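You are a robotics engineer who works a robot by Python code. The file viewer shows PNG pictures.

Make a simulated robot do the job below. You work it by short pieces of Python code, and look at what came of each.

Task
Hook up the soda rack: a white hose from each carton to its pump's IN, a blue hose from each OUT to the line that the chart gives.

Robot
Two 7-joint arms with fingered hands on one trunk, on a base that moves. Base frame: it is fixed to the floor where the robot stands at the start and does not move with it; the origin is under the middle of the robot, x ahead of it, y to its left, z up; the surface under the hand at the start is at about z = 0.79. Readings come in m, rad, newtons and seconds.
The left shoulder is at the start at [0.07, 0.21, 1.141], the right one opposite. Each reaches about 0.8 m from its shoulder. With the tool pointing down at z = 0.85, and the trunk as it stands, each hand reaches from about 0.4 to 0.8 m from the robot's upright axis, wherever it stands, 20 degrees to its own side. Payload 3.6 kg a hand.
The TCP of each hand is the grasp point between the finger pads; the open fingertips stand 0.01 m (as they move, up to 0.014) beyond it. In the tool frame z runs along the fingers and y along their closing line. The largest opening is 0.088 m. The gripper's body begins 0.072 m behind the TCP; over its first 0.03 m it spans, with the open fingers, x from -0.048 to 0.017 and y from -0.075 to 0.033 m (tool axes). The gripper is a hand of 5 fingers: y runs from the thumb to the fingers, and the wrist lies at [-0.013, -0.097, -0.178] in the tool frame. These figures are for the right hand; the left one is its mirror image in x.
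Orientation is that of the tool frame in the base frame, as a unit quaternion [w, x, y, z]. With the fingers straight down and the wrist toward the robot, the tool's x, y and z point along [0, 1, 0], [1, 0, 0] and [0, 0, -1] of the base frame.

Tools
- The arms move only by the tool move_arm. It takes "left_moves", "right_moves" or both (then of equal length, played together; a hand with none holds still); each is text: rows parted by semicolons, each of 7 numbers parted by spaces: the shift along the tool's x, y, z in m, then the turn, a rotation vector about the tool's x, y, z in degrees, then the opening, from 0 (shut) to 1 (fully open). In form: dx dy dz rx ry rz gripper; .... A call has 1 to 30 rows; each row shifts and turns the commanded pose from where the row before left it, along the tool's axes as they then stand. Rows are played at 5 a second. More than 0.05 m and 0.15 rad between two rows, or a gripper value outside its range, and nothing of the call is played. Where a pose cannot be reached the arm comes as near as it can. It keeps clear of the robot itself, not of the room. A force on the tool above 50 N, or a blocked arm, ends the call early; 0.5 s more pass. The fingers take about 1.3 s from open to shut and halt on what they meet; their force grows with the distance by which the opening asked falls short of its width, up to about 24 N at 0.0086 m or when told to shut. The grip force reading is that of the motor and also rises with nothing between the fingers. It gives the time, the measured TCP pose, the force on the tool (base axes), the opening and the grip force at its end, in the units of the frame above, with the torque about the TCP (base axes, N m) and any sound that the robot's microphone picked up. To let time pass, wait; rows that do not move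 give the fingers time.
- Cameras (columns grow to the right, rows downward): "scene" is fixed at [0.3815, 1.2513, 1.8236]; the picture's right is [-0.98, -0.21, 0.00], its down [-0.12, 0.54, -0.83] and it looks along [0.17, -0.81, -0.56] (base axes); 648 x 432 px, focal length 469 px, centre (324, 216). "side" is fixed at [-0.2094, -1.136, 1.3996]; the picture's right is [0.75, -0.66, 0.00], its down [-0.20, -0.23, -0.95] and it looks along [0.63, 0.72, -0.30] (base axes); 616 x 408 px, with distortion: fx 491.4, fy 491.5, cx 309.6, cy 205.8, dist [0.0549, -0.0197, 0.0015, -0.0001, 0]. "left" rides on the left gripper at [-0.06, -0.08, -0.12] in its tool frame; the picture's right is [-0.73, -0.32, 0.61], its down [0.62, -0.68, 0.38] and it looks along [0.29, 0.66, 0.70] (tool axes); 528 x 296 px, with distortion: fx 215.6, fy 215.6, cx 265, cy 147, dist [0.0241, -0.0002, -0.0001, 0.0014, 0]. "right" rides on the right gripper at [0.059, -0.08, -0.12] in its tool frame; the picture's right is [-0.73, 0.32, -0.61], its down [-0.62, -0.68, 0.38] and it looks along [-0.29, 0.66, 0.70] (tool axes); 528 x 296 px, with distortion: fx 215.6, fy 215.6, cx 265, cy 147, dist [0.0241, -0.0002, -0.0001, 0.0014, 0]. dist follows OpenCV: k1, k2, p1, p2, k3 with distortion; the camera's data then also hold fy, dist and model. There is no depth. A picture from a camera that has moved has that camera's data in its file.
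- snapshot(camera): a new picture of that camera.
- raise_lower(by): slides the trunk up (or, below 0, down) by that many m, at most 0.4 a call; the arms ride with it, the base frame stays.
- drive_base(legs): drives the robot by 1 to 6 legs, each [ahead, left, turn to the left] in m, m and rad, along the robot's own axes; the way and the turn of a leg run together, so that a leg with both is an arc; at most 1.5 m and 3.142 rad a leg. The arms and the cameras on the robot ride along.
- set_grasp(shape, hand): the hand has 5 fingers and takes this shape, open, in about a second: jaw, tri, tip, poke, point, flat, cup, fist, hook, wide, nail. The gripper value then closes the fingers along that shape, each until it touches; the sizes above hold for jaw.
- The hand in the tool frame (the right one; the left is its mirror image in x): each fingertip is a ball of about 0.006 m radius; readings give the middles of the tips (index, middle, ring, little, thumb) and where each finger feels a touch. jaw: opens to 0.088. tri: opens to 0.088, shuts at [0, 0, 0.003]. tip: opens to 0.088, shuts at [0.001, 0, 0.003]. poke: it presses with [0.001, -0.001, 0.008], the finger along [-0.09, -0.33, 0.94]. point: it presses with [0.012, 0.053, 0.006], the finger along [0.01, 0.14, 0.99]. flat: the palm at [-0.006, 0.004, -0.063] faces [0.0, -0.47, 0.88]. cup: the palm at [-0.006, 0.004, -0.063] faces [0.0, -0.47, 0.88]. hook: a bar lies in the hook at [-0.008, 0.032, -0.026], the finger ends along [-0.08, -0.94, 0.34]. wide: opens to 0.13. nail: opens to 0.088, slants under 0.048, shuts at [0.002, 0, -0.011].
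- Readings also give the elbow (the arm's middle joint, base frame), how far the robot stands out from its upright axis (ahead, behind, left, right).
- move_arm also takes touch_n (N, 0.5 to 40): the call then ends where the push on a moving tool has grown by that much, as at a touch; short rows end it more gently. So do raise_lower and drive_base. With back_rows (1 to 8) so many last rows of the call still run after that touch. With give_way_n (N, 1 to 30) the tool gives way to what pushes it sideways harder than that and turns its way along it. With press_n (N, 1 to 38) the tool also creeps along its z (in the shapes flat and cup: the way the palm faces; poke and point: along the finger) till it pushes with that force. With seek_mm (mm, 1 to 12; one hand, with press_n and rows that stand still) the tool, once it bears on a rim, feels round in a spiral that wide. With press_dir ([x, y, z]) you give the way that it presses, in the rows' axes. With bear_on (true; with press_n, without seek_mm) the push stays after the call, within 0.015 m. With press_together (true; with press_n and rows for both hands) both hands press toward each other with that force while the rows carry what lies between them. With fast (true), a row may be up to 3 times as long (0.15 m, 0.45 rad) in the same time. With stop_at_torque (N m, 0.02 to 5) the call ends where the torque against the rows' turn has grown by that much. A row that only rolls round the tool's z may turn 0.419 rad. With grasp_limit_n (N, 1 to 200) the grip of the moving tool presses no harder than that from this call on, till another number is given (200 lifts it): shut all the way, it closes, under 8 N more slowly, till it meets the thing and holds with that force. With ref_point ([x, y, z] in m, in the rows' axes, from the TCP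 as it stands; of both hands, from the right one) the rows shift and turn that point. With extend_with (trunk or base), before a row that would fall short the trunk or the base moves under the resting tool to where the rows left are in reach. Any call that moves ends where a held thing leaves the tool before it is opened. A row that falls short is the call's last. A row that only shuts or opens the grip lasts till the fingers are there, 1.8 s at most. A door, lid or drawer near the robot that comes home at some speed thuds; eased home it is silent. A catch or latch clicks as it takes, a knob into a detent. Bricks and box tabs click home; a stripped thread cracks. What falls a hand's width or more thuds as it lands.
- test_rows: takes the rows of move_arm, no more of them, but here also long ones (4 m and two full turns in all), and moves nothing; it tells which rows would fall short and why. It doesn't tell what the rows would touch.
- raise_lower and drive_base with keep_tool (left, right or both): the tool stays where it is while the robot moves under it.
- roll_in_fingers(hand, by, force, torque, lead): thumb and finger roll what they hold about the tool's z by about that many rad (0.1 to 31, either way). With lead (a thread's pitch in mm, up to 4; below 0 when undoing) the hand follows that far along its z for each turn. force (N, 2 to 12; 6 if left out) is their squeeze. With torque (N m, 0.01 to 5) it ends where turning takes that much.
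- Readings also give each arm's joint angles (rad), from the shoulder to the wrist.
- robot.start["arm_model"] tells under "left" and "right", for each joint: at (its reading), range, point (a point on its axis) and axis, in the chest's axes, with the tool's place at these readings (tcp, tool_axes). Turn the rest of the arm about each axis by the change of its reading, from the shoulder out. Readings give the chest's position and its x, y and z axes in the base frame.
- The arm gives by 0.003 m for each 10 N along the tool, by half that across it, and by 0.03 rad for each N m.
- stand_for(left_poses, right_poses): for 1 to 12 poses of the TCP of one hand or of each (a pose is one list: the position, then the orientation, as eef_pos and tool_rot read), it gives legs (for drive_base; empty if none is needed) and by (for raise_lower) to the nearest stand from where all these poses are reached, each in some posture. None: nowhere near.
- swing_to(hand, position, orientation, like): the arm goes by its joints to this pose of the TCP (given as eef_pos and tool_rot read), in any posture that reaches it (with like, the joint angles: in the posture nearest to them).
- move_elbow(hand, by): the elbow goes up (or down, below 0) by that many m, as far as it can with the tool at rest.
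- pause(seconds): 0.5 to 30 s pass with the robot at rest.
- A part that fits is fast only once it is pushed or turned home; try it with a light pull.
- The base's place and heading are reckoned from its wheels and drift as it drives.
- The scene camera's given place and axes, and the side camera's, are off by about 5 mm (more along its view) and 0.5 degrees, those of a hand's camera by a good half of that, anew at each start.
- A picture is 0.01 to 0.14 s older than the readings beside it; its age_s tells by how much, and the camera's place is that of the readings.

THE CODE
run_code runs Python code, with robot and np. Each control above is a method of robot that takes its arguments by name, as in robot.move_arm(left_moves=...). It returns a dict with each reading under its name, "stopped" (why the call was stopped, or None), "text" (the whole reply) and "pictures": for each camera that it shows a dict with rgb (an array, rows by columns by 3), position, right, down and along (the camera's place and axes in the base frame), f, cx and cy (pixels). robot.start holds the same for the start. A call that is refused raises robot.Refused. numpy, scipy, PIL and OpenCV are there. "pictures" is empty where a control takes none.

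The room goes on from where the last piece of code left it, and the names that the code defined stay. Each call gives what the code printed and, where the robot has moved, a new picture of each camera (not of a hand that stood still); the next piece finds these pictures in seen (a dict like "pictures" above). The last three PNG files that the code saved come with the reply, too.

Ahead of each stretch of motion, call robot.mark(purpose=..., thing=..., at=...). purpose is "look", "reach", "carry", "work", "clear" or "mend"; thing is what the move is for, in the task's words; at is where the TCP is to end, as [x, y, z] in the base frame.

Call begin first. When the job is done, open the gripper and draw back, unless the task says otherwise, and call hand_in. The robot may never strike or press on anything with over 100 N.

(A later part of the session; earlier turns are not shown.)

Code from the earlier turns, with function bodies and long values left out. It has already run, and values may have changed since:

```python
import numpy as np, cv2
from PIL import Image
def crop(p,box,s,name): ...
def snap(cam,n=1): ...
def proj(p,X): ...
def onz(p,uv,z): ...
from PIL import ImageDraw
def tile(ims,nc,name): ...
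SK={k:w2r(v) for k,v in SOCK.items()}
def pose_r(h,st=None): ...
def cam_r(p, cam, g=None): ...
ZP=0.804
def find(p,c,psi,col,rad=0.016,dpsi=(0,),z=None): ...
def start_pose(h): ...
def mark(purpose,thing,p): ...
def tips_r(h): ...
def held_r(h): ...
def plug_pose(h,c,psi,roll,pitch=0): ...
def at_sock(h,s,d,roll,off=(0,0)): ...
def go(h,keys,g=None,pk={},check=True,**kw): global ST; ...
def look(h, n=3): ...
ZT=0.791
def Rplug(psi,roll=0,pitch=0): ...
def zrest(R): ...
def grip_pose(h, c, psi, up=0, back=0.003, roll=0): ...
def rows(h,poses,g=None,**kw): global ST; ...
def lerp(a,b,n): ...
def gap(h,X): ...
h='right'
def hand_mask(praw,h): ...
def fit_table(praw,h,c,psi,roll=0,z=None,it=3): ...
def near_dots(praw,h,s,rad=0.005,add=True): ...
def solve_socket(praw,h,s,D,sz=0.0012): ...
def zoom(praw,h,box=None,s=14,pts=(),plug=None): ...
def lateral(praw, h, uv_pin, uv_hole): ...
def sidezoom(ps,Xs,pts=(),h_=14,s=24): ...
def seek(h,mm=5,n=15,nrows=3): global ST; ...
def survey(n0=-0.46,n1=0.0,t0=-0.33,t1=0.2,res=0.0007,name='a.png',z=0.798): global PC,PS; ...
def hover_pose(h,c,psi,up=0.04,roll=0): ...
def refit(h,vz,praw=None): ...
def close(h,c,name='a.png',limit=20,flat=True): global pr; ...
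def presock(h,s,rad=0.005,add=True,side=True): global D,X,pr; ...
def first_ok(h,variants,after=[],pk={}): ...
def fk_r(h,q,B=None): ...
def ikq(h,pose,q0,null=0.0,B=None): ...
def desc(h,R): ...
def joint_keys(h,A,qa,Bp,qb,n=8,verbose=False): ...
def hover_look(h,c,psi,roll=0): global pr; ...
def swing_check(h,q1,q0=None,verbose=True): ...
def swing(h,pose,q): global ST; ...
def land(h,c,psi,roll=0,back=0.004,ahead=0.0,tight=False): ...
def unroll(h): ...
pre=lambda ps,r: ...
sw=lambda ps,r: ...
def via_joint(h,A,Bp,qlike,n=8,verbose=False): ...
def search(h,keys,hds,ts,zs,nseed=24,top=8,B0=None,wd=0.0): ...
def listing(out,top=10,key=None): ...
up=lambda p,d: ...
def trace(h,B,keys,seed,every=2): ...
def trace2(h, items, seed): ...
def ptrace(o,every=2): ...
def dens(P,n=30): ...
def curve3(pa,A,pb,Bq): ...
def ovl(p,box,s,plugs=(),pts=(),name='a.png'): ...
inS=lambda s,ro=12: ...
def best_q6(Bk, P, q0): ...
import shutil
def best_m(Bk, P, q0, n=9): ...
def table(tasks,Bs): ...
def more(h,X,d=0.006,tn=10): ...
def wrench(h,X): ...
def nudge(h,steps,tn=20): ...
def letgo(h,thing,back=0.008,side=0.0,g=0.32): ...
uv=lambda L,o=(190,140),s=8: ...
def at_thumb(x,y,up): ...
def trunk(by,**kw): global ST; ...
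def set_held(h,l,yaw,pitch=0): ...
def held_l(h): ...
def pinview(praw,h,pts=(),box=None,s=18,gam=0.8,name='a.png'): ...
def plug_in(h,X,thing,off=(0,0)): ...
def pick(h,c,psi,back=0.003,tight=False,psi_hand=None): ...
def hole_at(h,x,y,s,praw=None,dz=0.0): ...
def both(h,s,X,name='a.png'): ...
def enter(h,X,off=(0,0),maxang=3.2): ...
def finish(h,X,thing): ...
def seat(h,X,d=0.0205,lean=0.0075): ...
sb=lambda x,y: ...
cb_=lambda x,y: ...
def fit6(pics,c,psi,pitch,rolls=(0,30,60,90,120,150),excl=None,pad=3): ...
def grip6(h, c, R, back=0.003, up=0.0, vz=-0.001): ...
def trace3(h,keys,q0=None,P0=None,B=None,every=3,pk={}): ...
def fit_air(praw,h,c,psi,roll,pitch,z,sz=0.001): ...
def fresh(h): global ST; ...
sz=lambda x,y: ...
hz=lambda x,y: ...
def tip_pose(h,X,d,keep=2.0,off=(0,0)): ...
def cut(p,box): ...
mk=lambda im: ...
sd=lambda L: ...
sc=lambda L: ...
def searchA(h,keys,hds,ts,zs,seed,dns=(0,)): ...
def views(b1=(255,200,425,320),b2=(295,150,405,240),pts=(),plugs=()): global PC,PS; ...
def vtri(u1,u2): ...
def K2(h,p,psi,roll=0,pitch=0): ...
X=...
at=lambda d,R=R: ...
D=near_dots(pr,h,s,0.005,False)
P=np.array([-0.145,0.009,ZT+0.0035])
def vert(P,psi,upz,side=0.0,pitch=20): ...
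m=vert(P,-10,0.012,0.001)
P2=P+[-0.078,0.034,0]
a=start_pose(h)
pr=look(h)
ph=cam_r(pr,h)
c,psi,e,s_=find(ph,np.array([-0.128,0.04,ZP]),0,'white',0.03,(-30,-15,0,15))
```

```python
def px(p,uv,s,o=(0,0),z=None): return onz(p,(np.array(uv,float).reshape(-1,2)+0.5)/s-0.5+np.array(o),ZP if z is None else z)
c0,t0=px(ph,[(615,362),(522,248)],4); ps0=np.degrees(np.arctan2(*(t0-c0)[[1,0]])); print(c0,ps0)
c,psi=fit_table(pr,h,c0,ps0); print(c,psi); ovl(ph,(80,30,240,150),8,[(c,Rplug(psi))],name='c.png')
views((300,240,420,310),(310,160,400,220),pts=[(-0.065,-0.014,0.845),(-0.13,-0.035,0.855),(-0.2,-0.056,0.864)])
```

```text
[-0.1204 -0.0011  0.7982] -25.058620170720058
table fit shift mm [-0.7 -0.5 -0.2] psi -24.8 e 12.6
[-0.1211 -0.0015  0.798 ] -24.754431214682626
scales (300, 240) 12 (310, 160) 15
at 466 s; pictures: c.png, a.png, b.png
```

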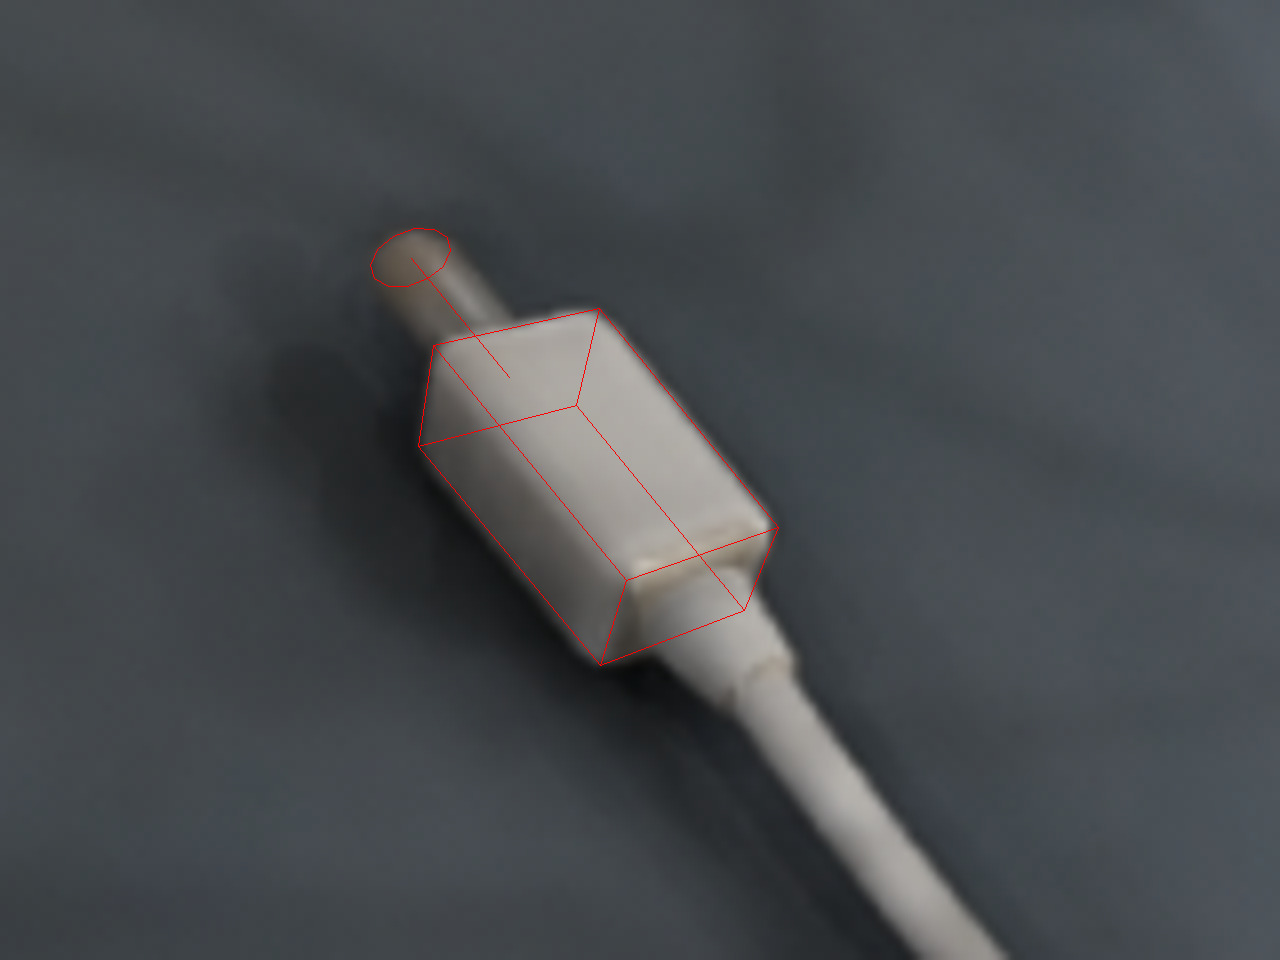

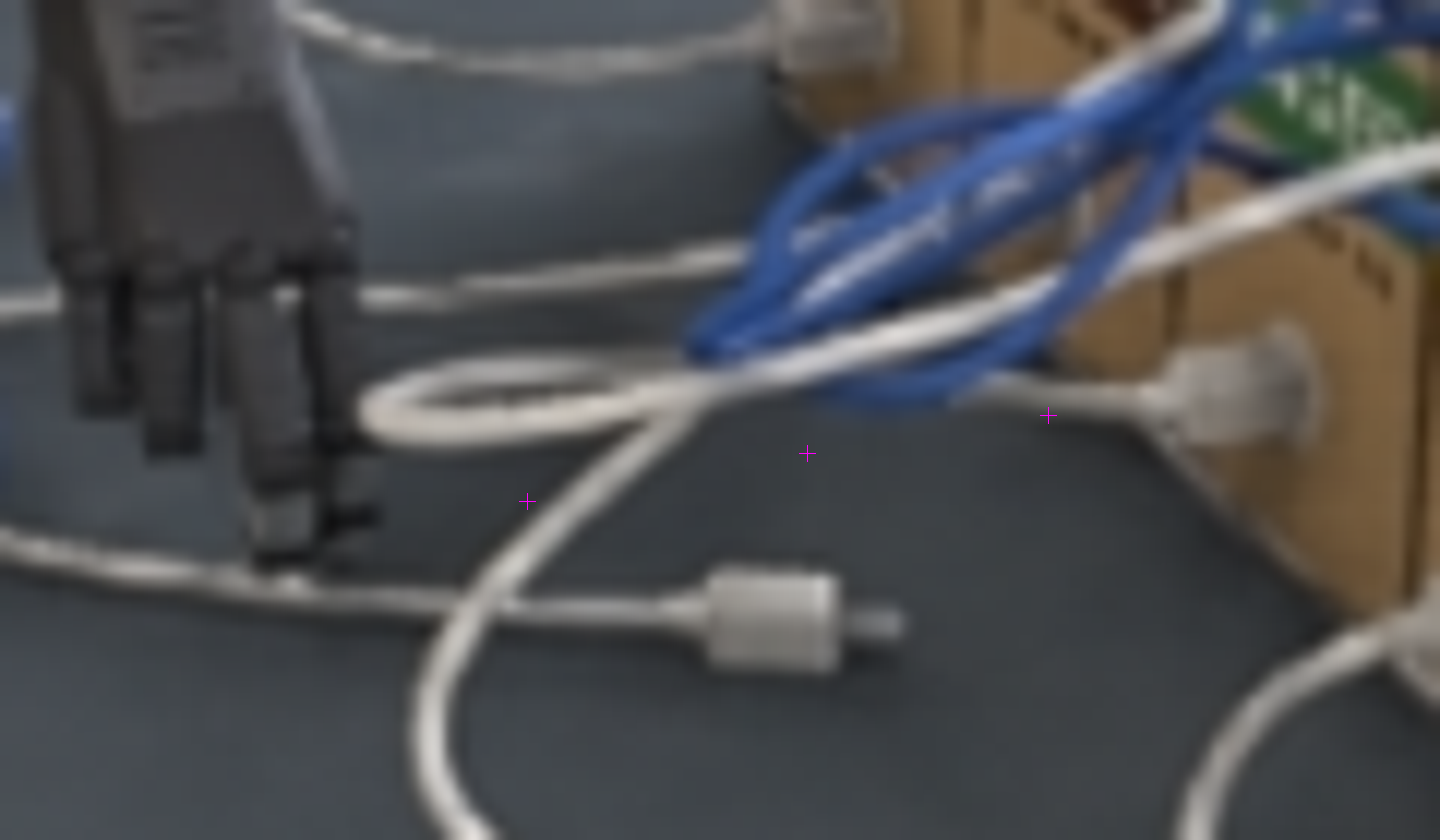

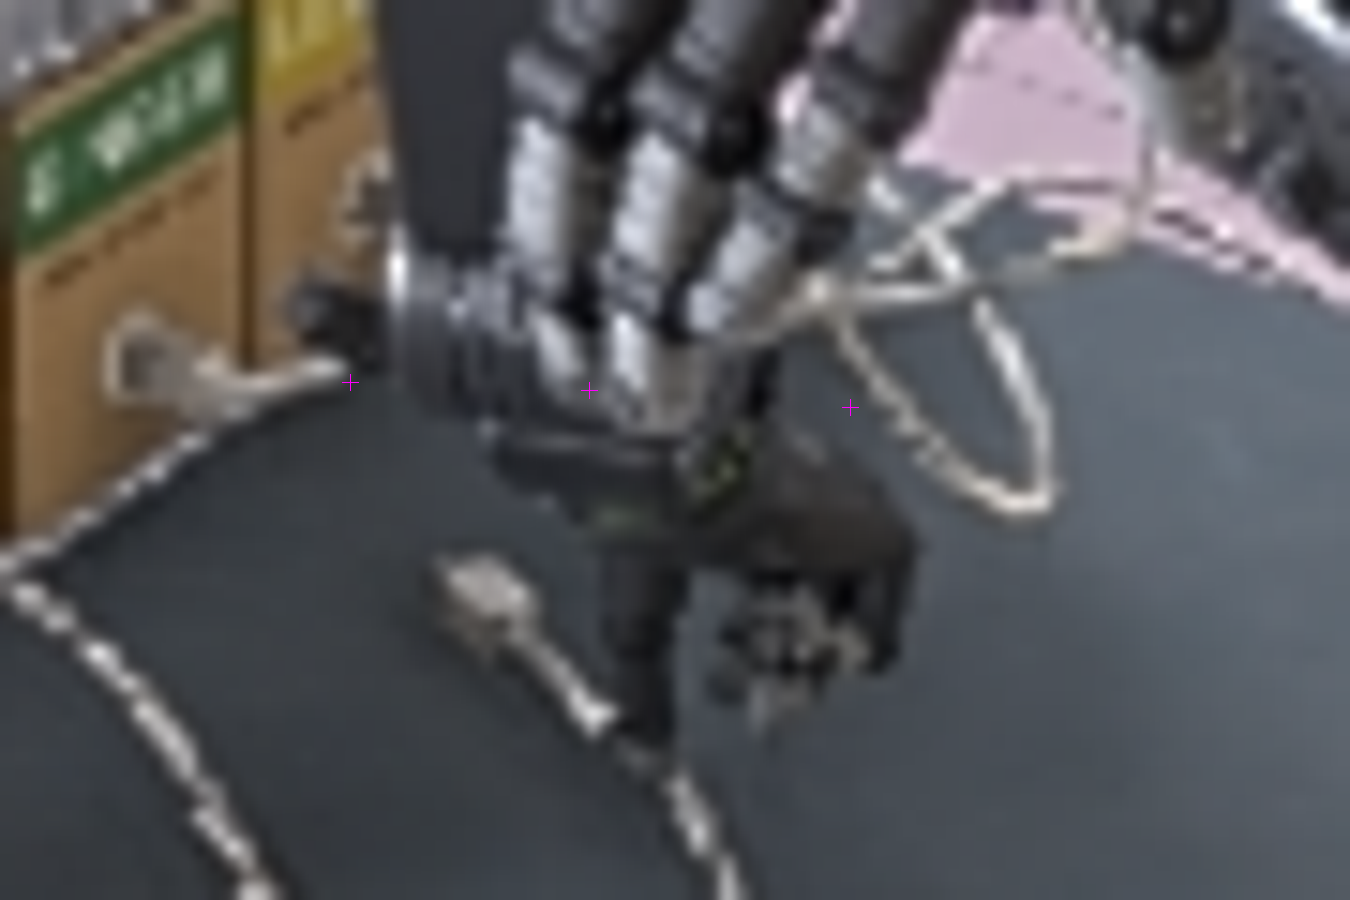

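```python
hp=hover_pose(h,c,psi,0.03)
if go(h,[K2(h,(-0.16,0.035,0.832),-18,0,8),hp]):
    c,psi=hover_look(h,c,psi); shutil.copy('a.png','c.png')
    print(pick(h,c,psi),held_l(h))
```

```text
go 5 rows; off mm [ 1.1  0.3 -0.2] deg [ 0.   -0.25  0.04]
right p [-0.1186  0.012   0.8305] F [0.2 0.8 0.4] w 0.0255 gf 0.1 q [-0.38  1.87 -1.23  1.65 -1.73  0.66  0.39] t 467.3
table fit shift mm [-0.5  0.6  0. ] psi -25.2 e 11.3
[-0.1216 -0.0009  0.798 ] -25.2 [ 18.8  19.9 -20.3]
right p [-0.1261 -0.0016  0.8043] F [-0.9 -0.7  3.7] w 0.0245 gf 0.0 q [-0.39  1.78 -1.23  1.58 -1.78  0.66  0.42] t 470.3
   tips [[7.8, 18.8, 4.7], [-0.2, -20.3, 2.7]] touch [[-11.0, 16.5, 11.0]]
  EXTRA: ["stopped in row 12 (right hand): the force on the tool changed by as much as was asked; the commanded pose now lies on the row's line, as far along as the tool got"]
   tips z [0.0124 0.0061 0.0107]
table fit shift mm [-0.9 -0.5  0. ] psi -25.5 e 12.5
[-0.1225 -0.0014  0.798 ] -25.5 [ 18.8  18.2 -20.3]
plug in grip axes [ 0.0016  0.0017 -0.0031]
right p [-0.126  -0.0005  0.802 ] F [-1.   0.4  3. ] w 0.0101 gf 16.2 q [-0.39  1.78 -1.23  1.58 -1.78  0.66  0.43] t 471.9
   tips [[7.1, 10.5, 2.6], [-0.4, -12.3, 2.1]] touch [[7.5, 7.2, 2.4], [-6.3, 9.3, 3.9], [0.6, -9.8, 1.5]]
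from table [ 1.9  0.5 -0.9]
held: centre [ 2.5  0.4 -1. ] tip [30.   0.2 -1. ] roll/pitch/yaw [-6.4  0.  -0.4] change [ 0.5 -0.1 -0.  -6.4  0.  -0.4] e 15.0
True (array([ 2.5,  0.4, -1. ]), array([ 0. ,  0. , -0.4]))
at 472 s; pictures: scene, right, side, c.png, b.png, a.png
```

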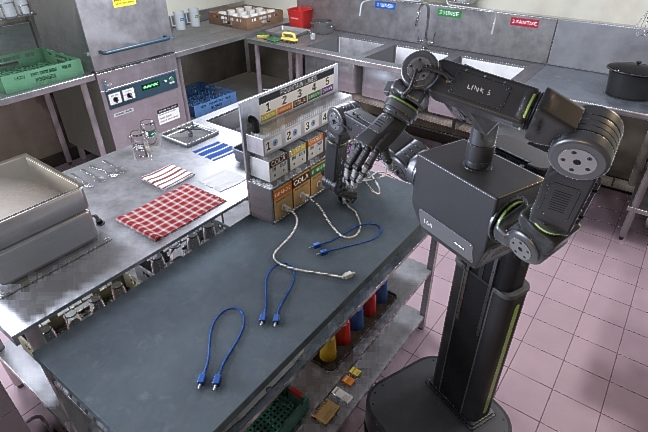

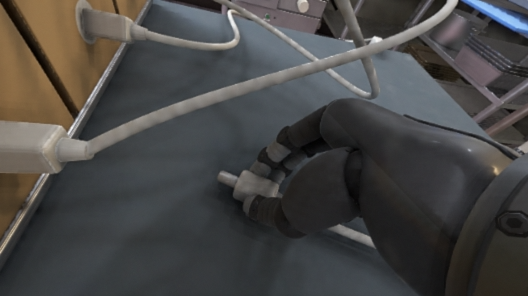

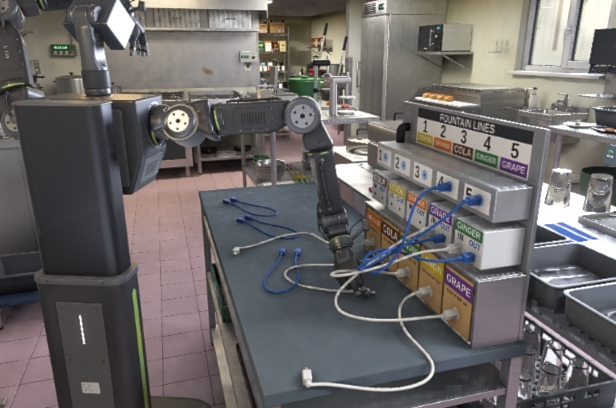

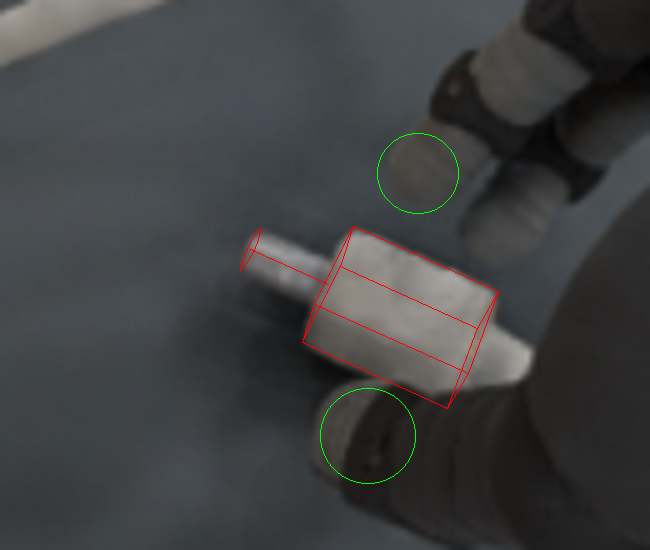

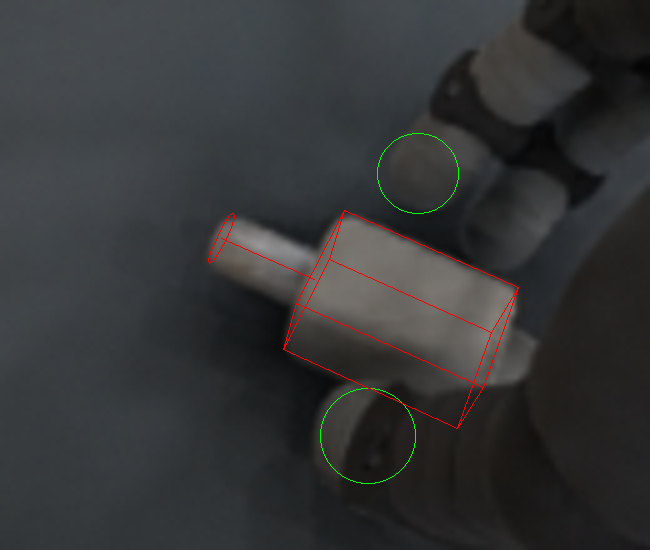

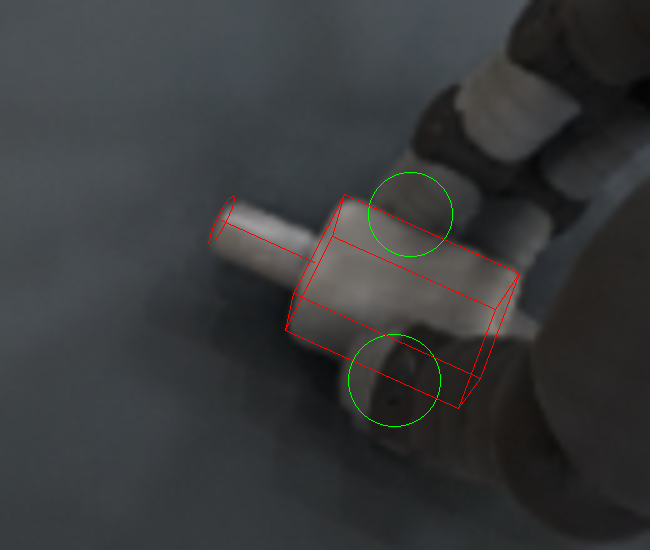

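```python
s='I1'
ks=[plug_pose(h,(-0.125,0.025,0.825),-20,2),plug_pose(h,(-0.12,0.12,0.925),-8,10),plug_pose(h,(-0.065,0.235,0.982),0,12),at_sock(h,s,0.024,10)]
trace3(h,ks,every=0); mark('carry','white hose plug to the COLA pump IN',ks[-1][0])
def sock_look(s,name='c.png'):
    global pr,X,D
    pr=look(h,4); D=near_dots(pr,h,s,0.005,True); X=solve_socket(pr,h,s,D); gap(h,X); both(h,s,X,name)
if go(h,ks): sock_look(s)
```

```text
min margin 0.23 min |q6| 0.57 9 rows
go 9 rows; off mm [-1.5 -0.4 -1. ] deg [0.05 0.43 0.02]
right p [-0.0296  0.2474  0.986 ] F [-0.3  0.1 -0.9] w 0.0108 gf 14.7 q [-0.27  2.31 -0.84  1.8  -1.48  0.78 -0.08] t 474.3
   tips [[7.1, 10.5, 2.6], [-0.9, -13.4, 1.6]] touch [[7.5, 8.2, 3.2], [-7.2, 8.0, 2.6], [0.1, -8.3, 2.3]]
{'I1': ([1.9, 3.7], 0.3), 'O1': ([3.3, 4.0], 0.4)}
socket - model mm [ 1.1  0.5 -0. ] res [0. 0.]
body front - socket mm [-25.7  -0.9  -0.7] axis [ 1.     0.001 -0.005]
at 476 s; pictures: scene, right, side, c.png
```

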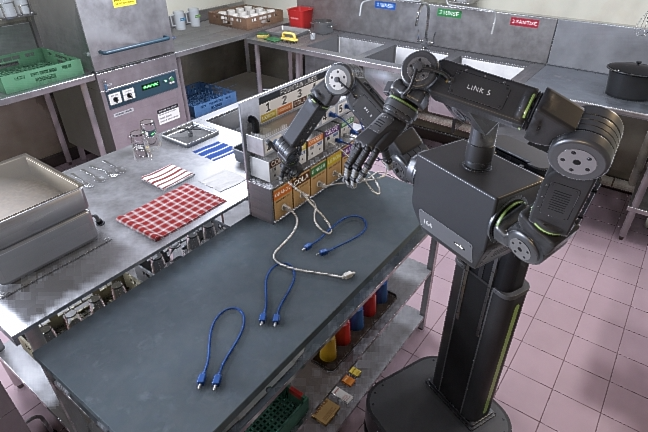

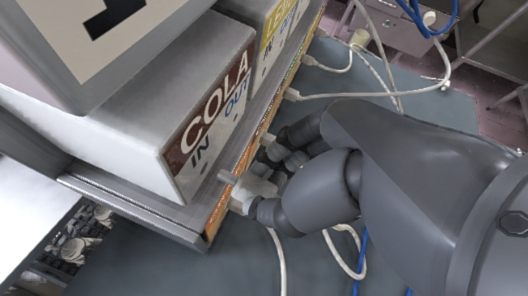

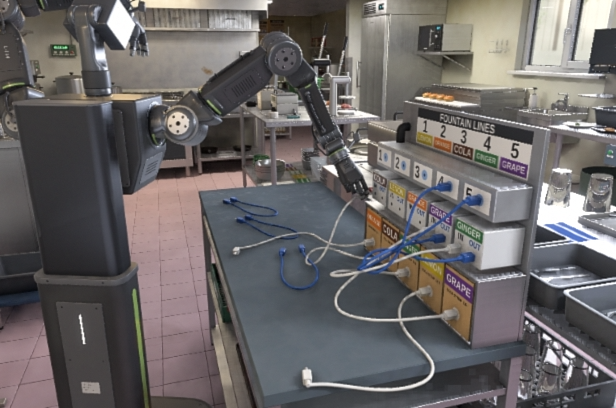

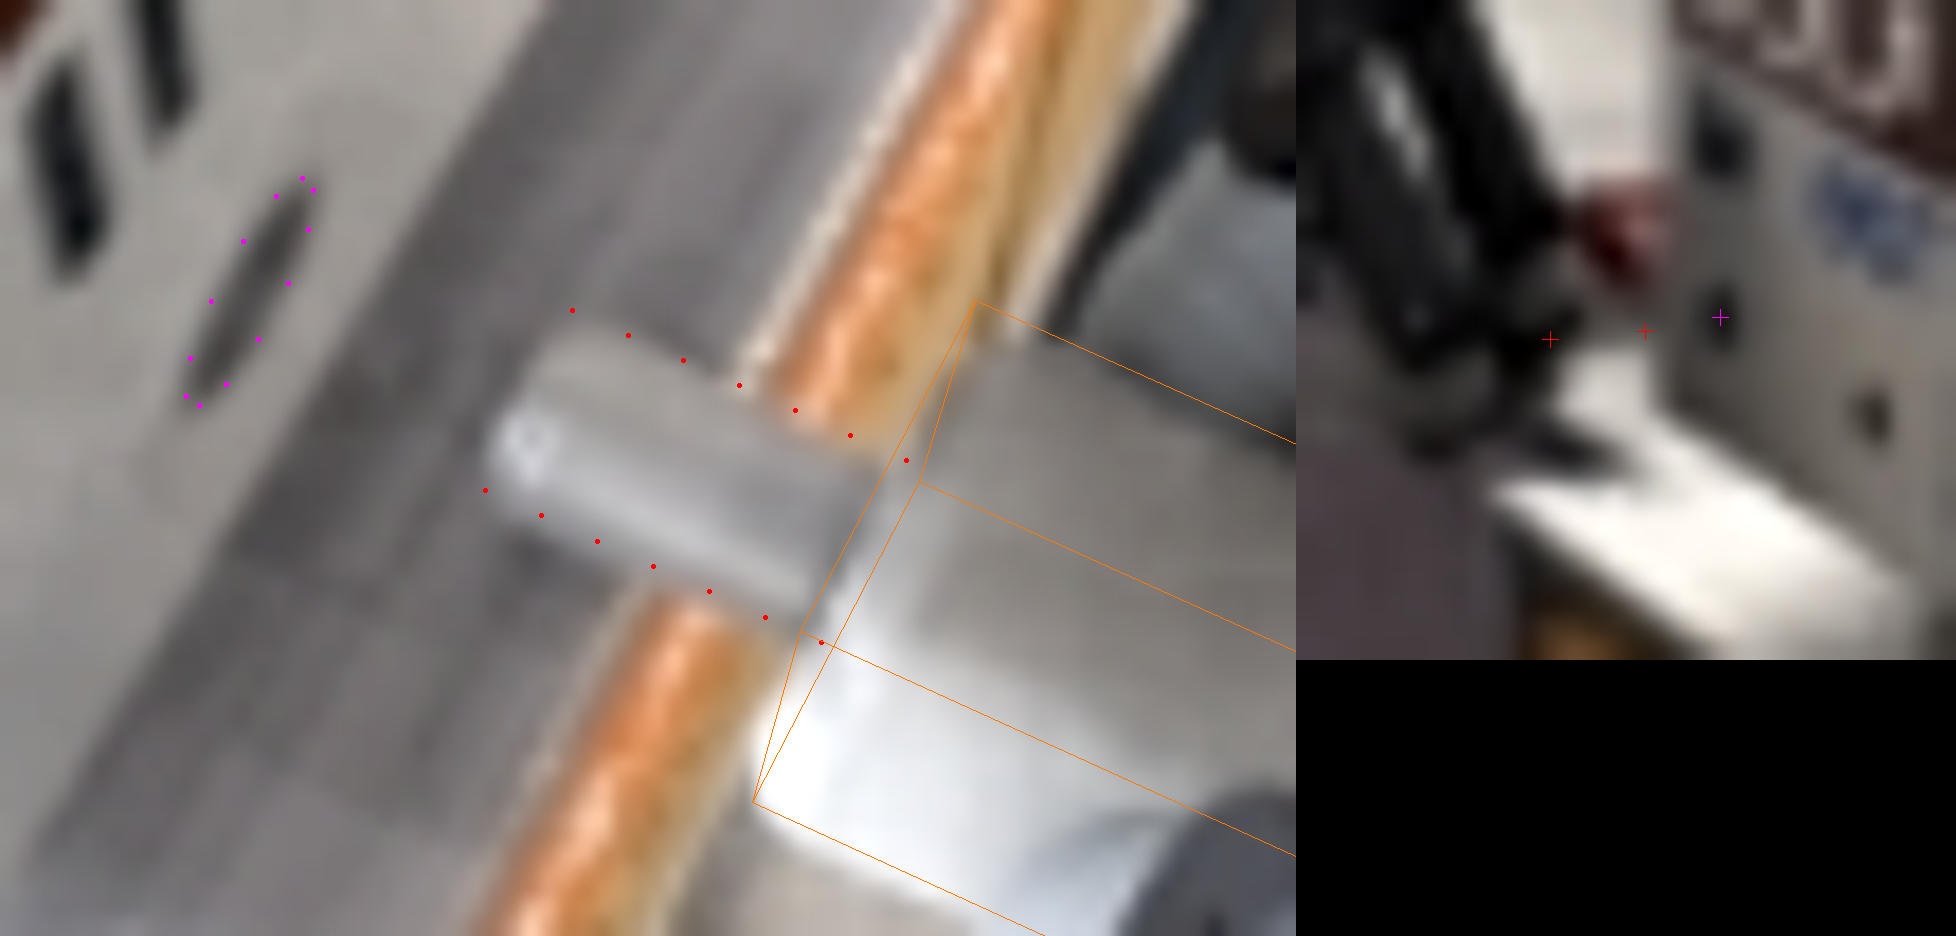

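```python
set_held(h,(2.5,0.9,-1.0),-1.2)
r=plug_in(h,X,'white hose plug into the COLA pump IN'); print(r)
survey(-0.46,0.02,-0.1,0.75,0.0009,'c.png'); views((215,205,400,310),(250,160,400,335))
```

```text
right p [-0.0172  0.2472  0.9872] F [-2.5 -1.  -1.4] w 0.0102 gf 19.9 q [-0.28  2.28 -0.82  1.74 -1.46  0.8  -0.13] t 478.6
   tips [[6.0, 11.0, 2.6], [-0.7, -11.6, 2.0]] touch [[6.0, 8.6, 3.4], [-7.7, 8.8, 2.1], [-1.0, -8.8, 1.8]]
  EXTRA: ["stopped in row 7 (right hand): the force on the tool changed by as much as was asked; the commanded pose now lies on the row's line, as far along as the tool got"]
body front - socket mm [-14.2  -0.7   0.2] axis [ 1.    -0.011 -0.008]
   F [-2.5 -1.  -1.4] M about pin [-0.016 -0.082  0.02 ] False
NOT ENTERED
False
scales (215, 205) 8 (250, 160) 9
at 481 s; pictures: scene, right, side, c.png, a.png, b.png
```

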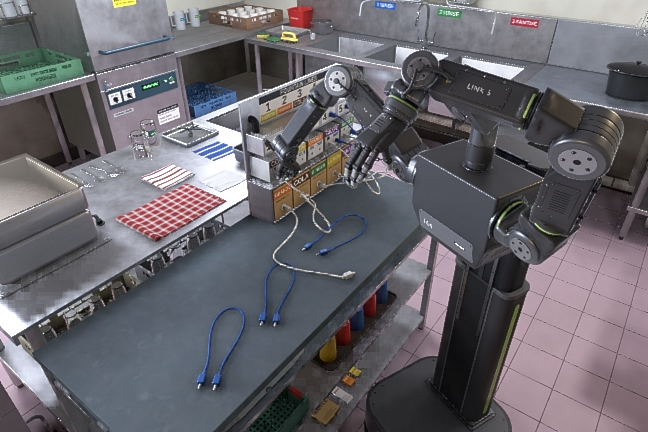

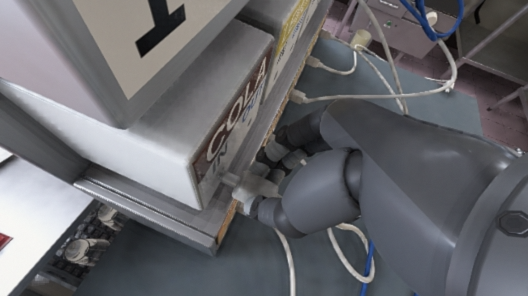

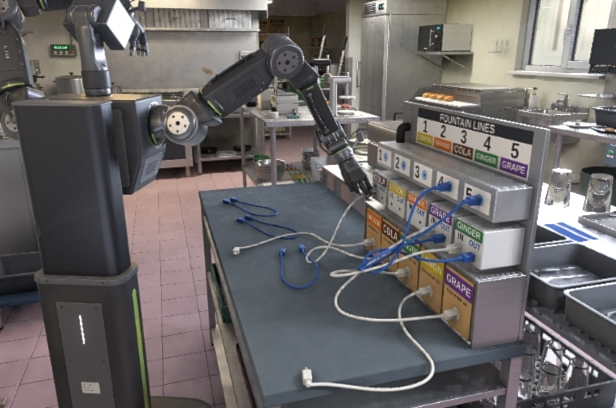

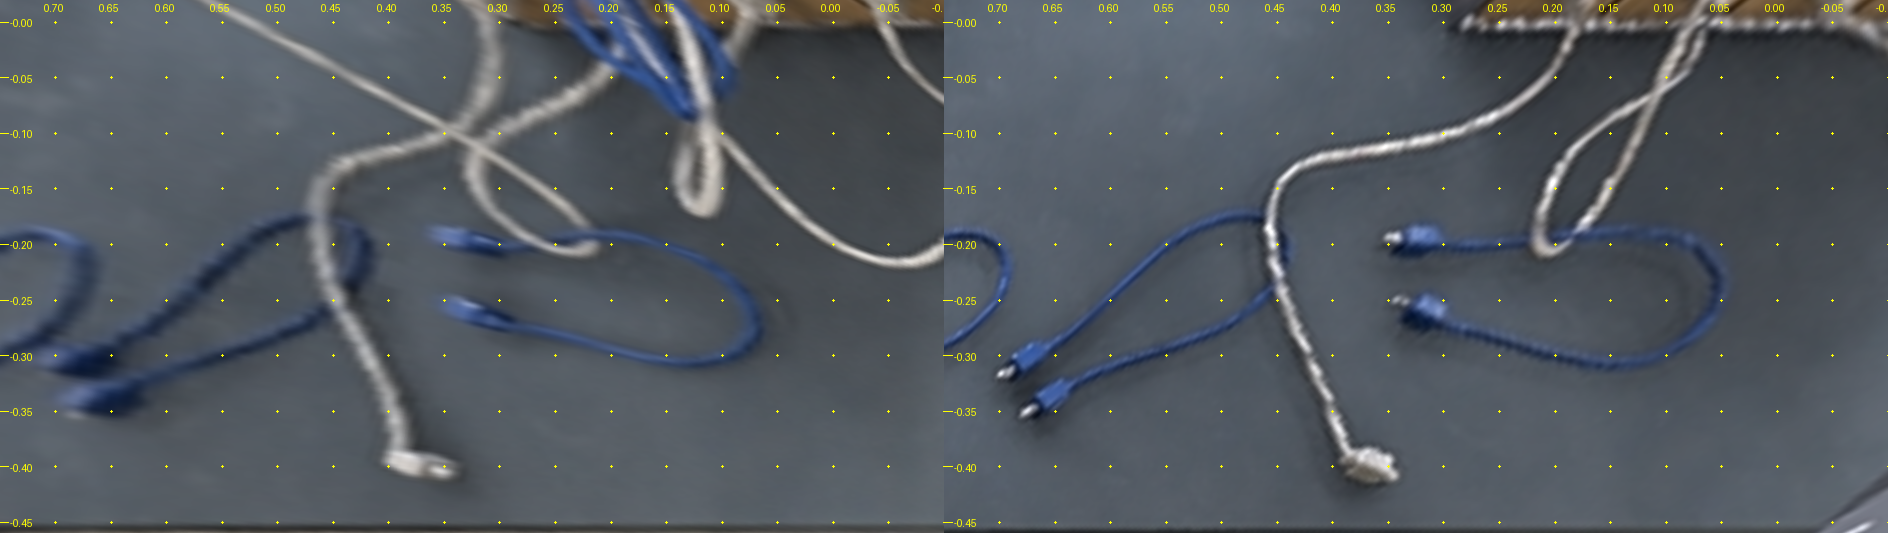

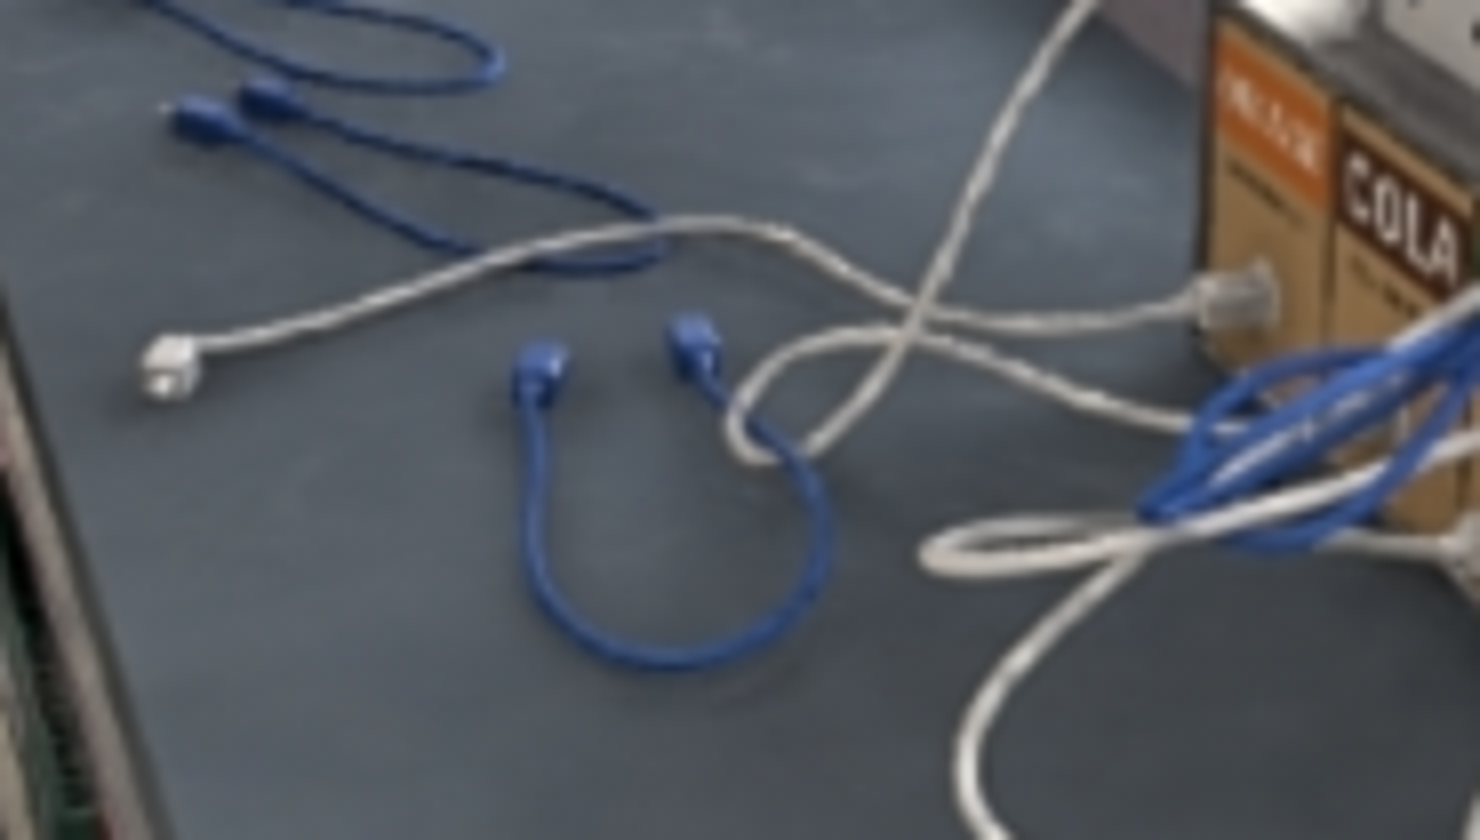

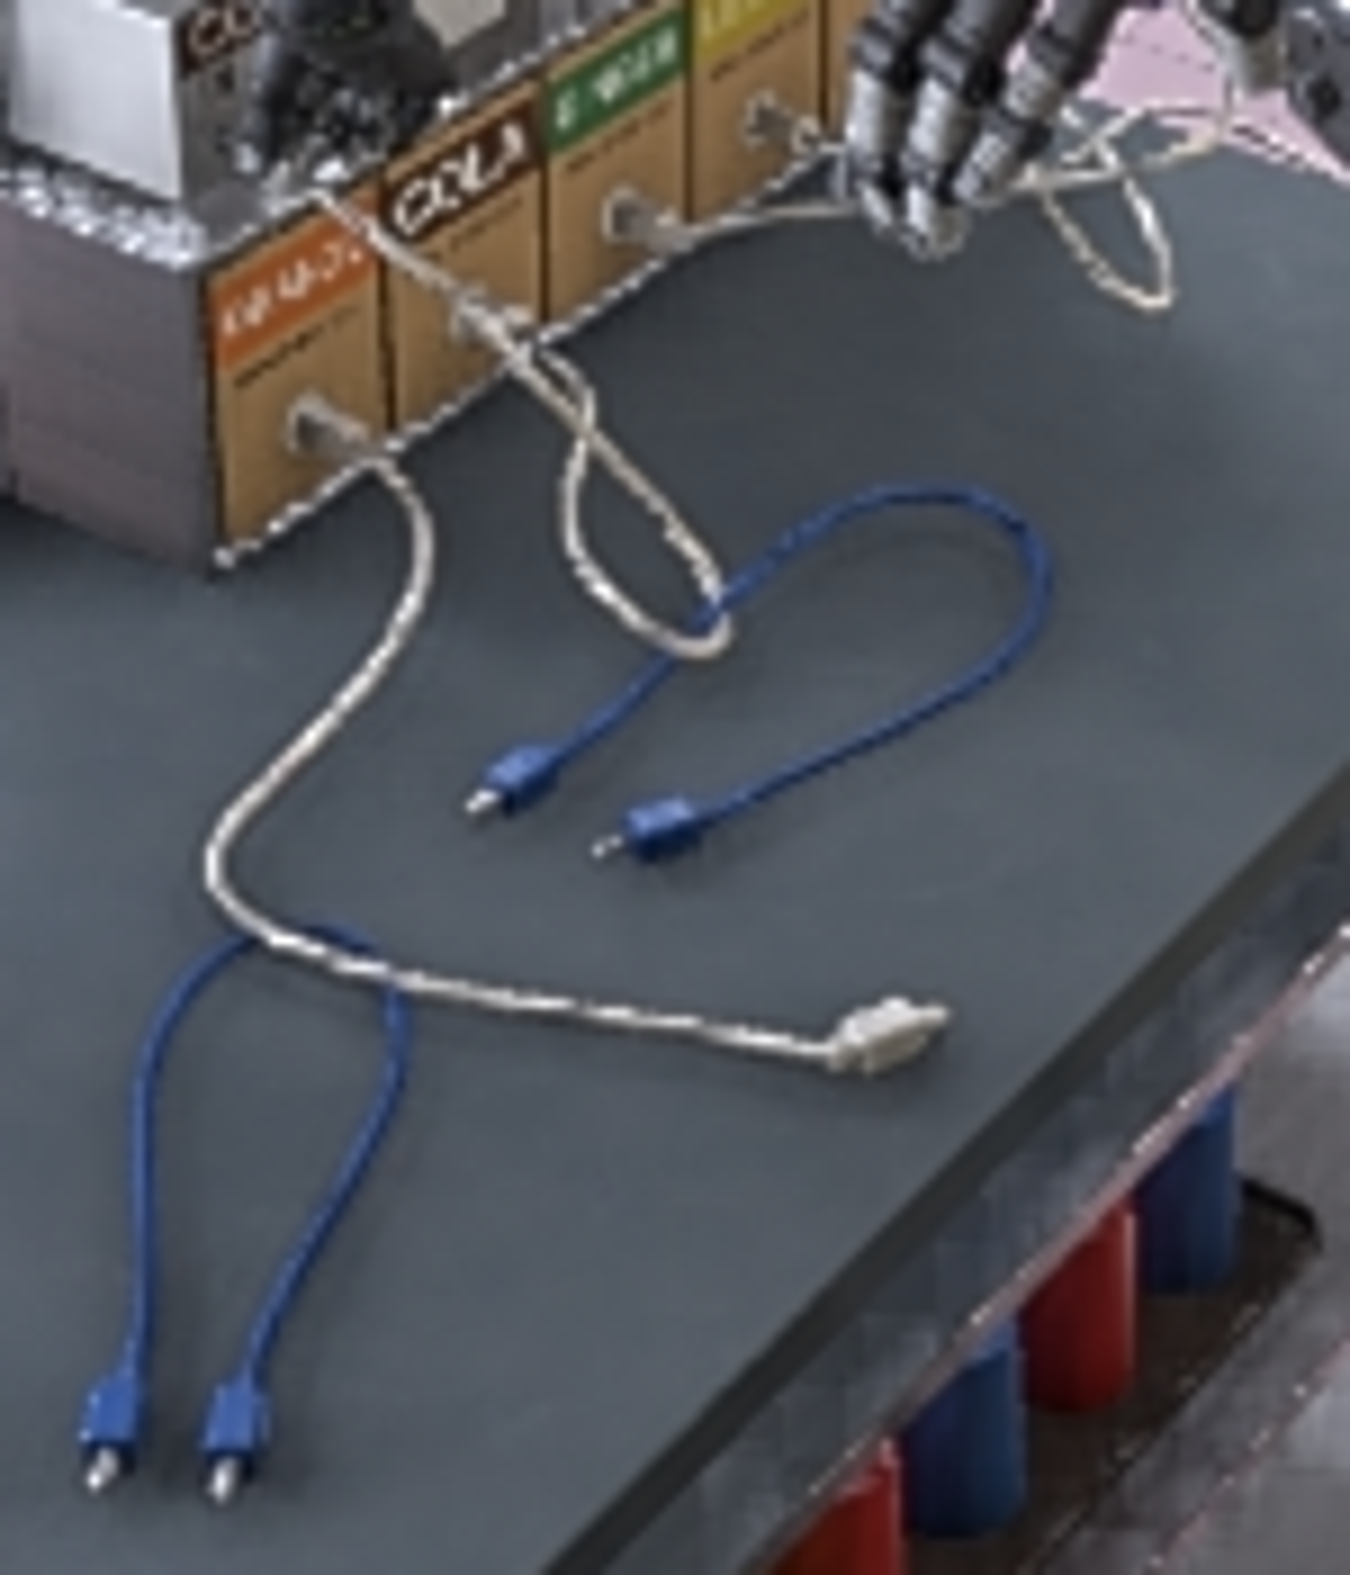

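```python
pr=snap(h,6); both(h,s,X,'c.png')
PS=cam_r(snap('side',16),'side'); c_,Rp=held_r(h); off=SK[s]-X
u=proj(PS,SK[s])[0]; bx=(int(u[0])-18,int(u[1])-9,int(u[0])+8,int(u[1])+11); ovl(PS,bx,50,[(c_+off,Rp)],[SK[s]],name='a.png')
```

```text
at 481 s; pictures: c.png, a.png
```

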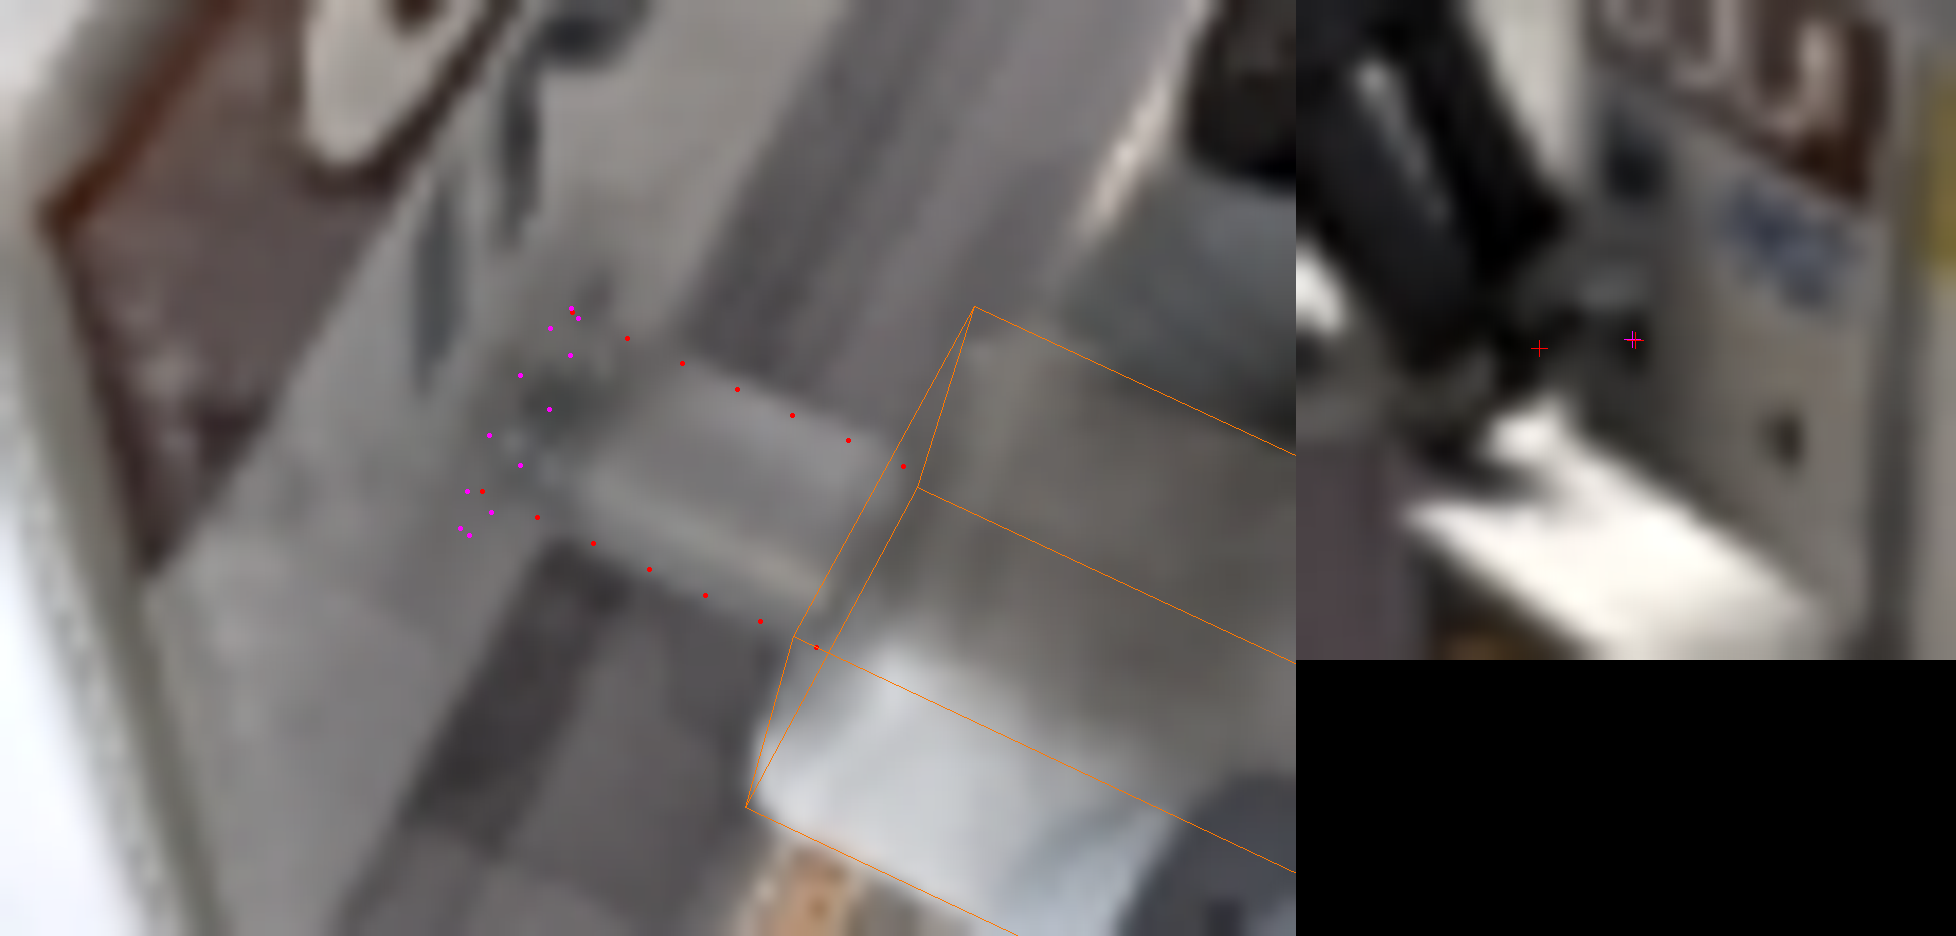

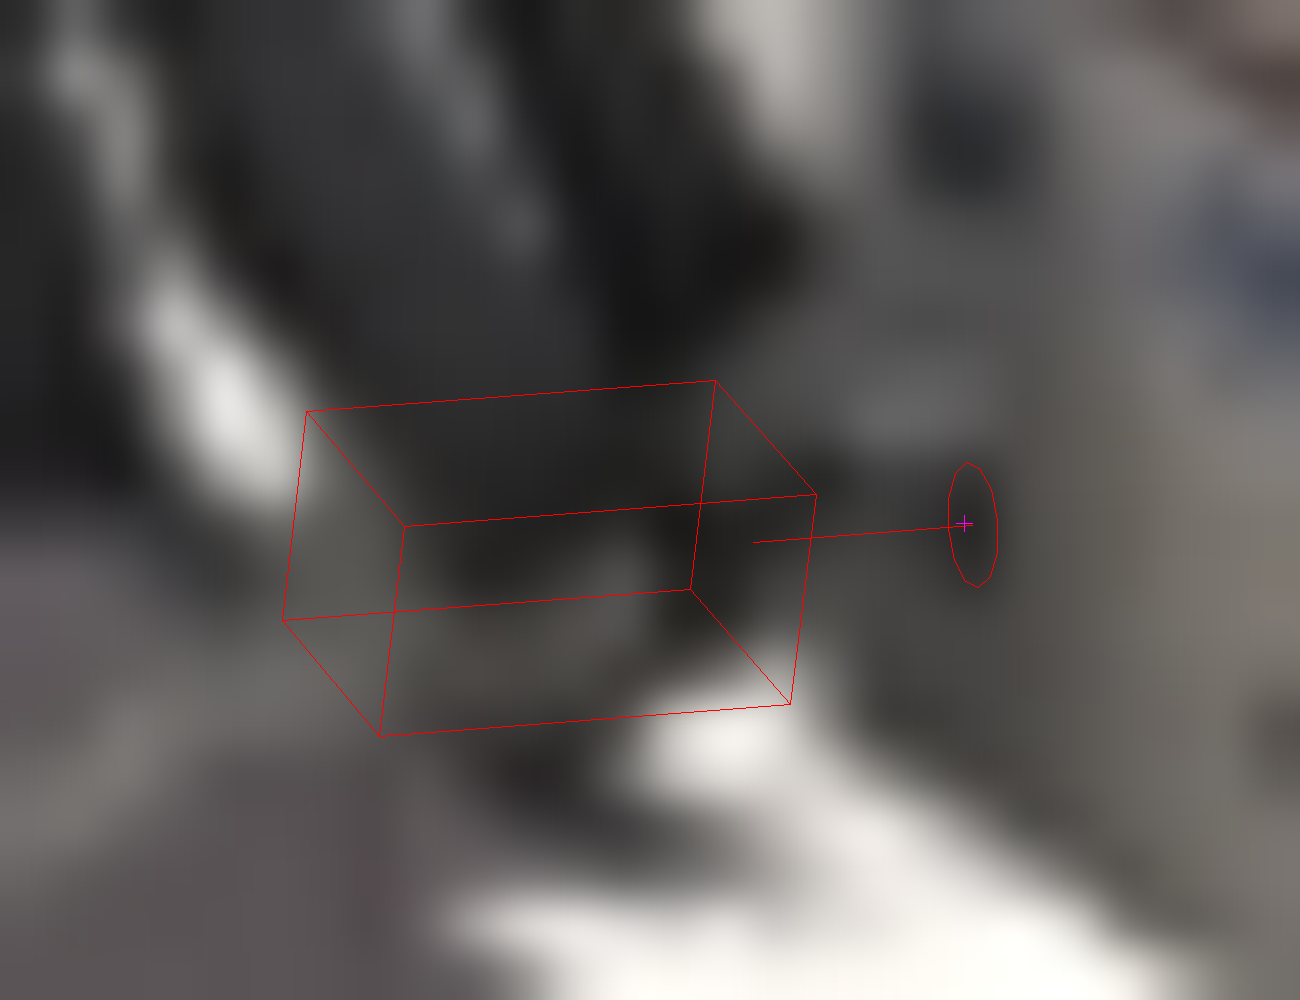

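```python
def enh(p,bx,s,lo=None,hi=None):
    im=p['rgb'][bx[1]:bx[3],bx[0]:bx[2]].astype(float); lo=im.min() if lo is None else lo; hi=np.percentile(im,97) if hi is None else hi
    return Image.fromarray((np.clip((im-lo)/(hi-lo),0,1)*255).astype(np.uint8)).resize(((bx[2]-bx[0])*s,(bx[3]-bx[1])*s),Image.BICUBIC)
PS=cam_r(snap('side',30),'side'); i1=enh(PS,bx,36,20,120); i0=enh(robot.start['pictures']['side'],bx,36)
d=ImageDraw.Draw(i1)
for X_ in tips_r(h)[[0,1,4]]:
    u=(proj(PS,X_+off)[0]-bx[:2]+0.5)*36; r=0.006*491/np.linalg.norm(X_-PS['position'])*36; d.ellipse([u[0]-r,u[1]-r,u[0]+r,u[1]+r],outline=(0,255,0))
tile([i1,i0],2,'a.png'); enh(pr,(205,145,300,225),16).save('b.png'); print(pose_r(h)[0],start_pose(h)[0],X,SK[s])
```

```text
[-0.0172  0.2472  0.9872] [-0.0172  0.2472  0.9872] [0.0139 0.2493 0.9834] [0.0129 0.2488 0.9834]
at 481 s; pictures: a.png, b.png
```

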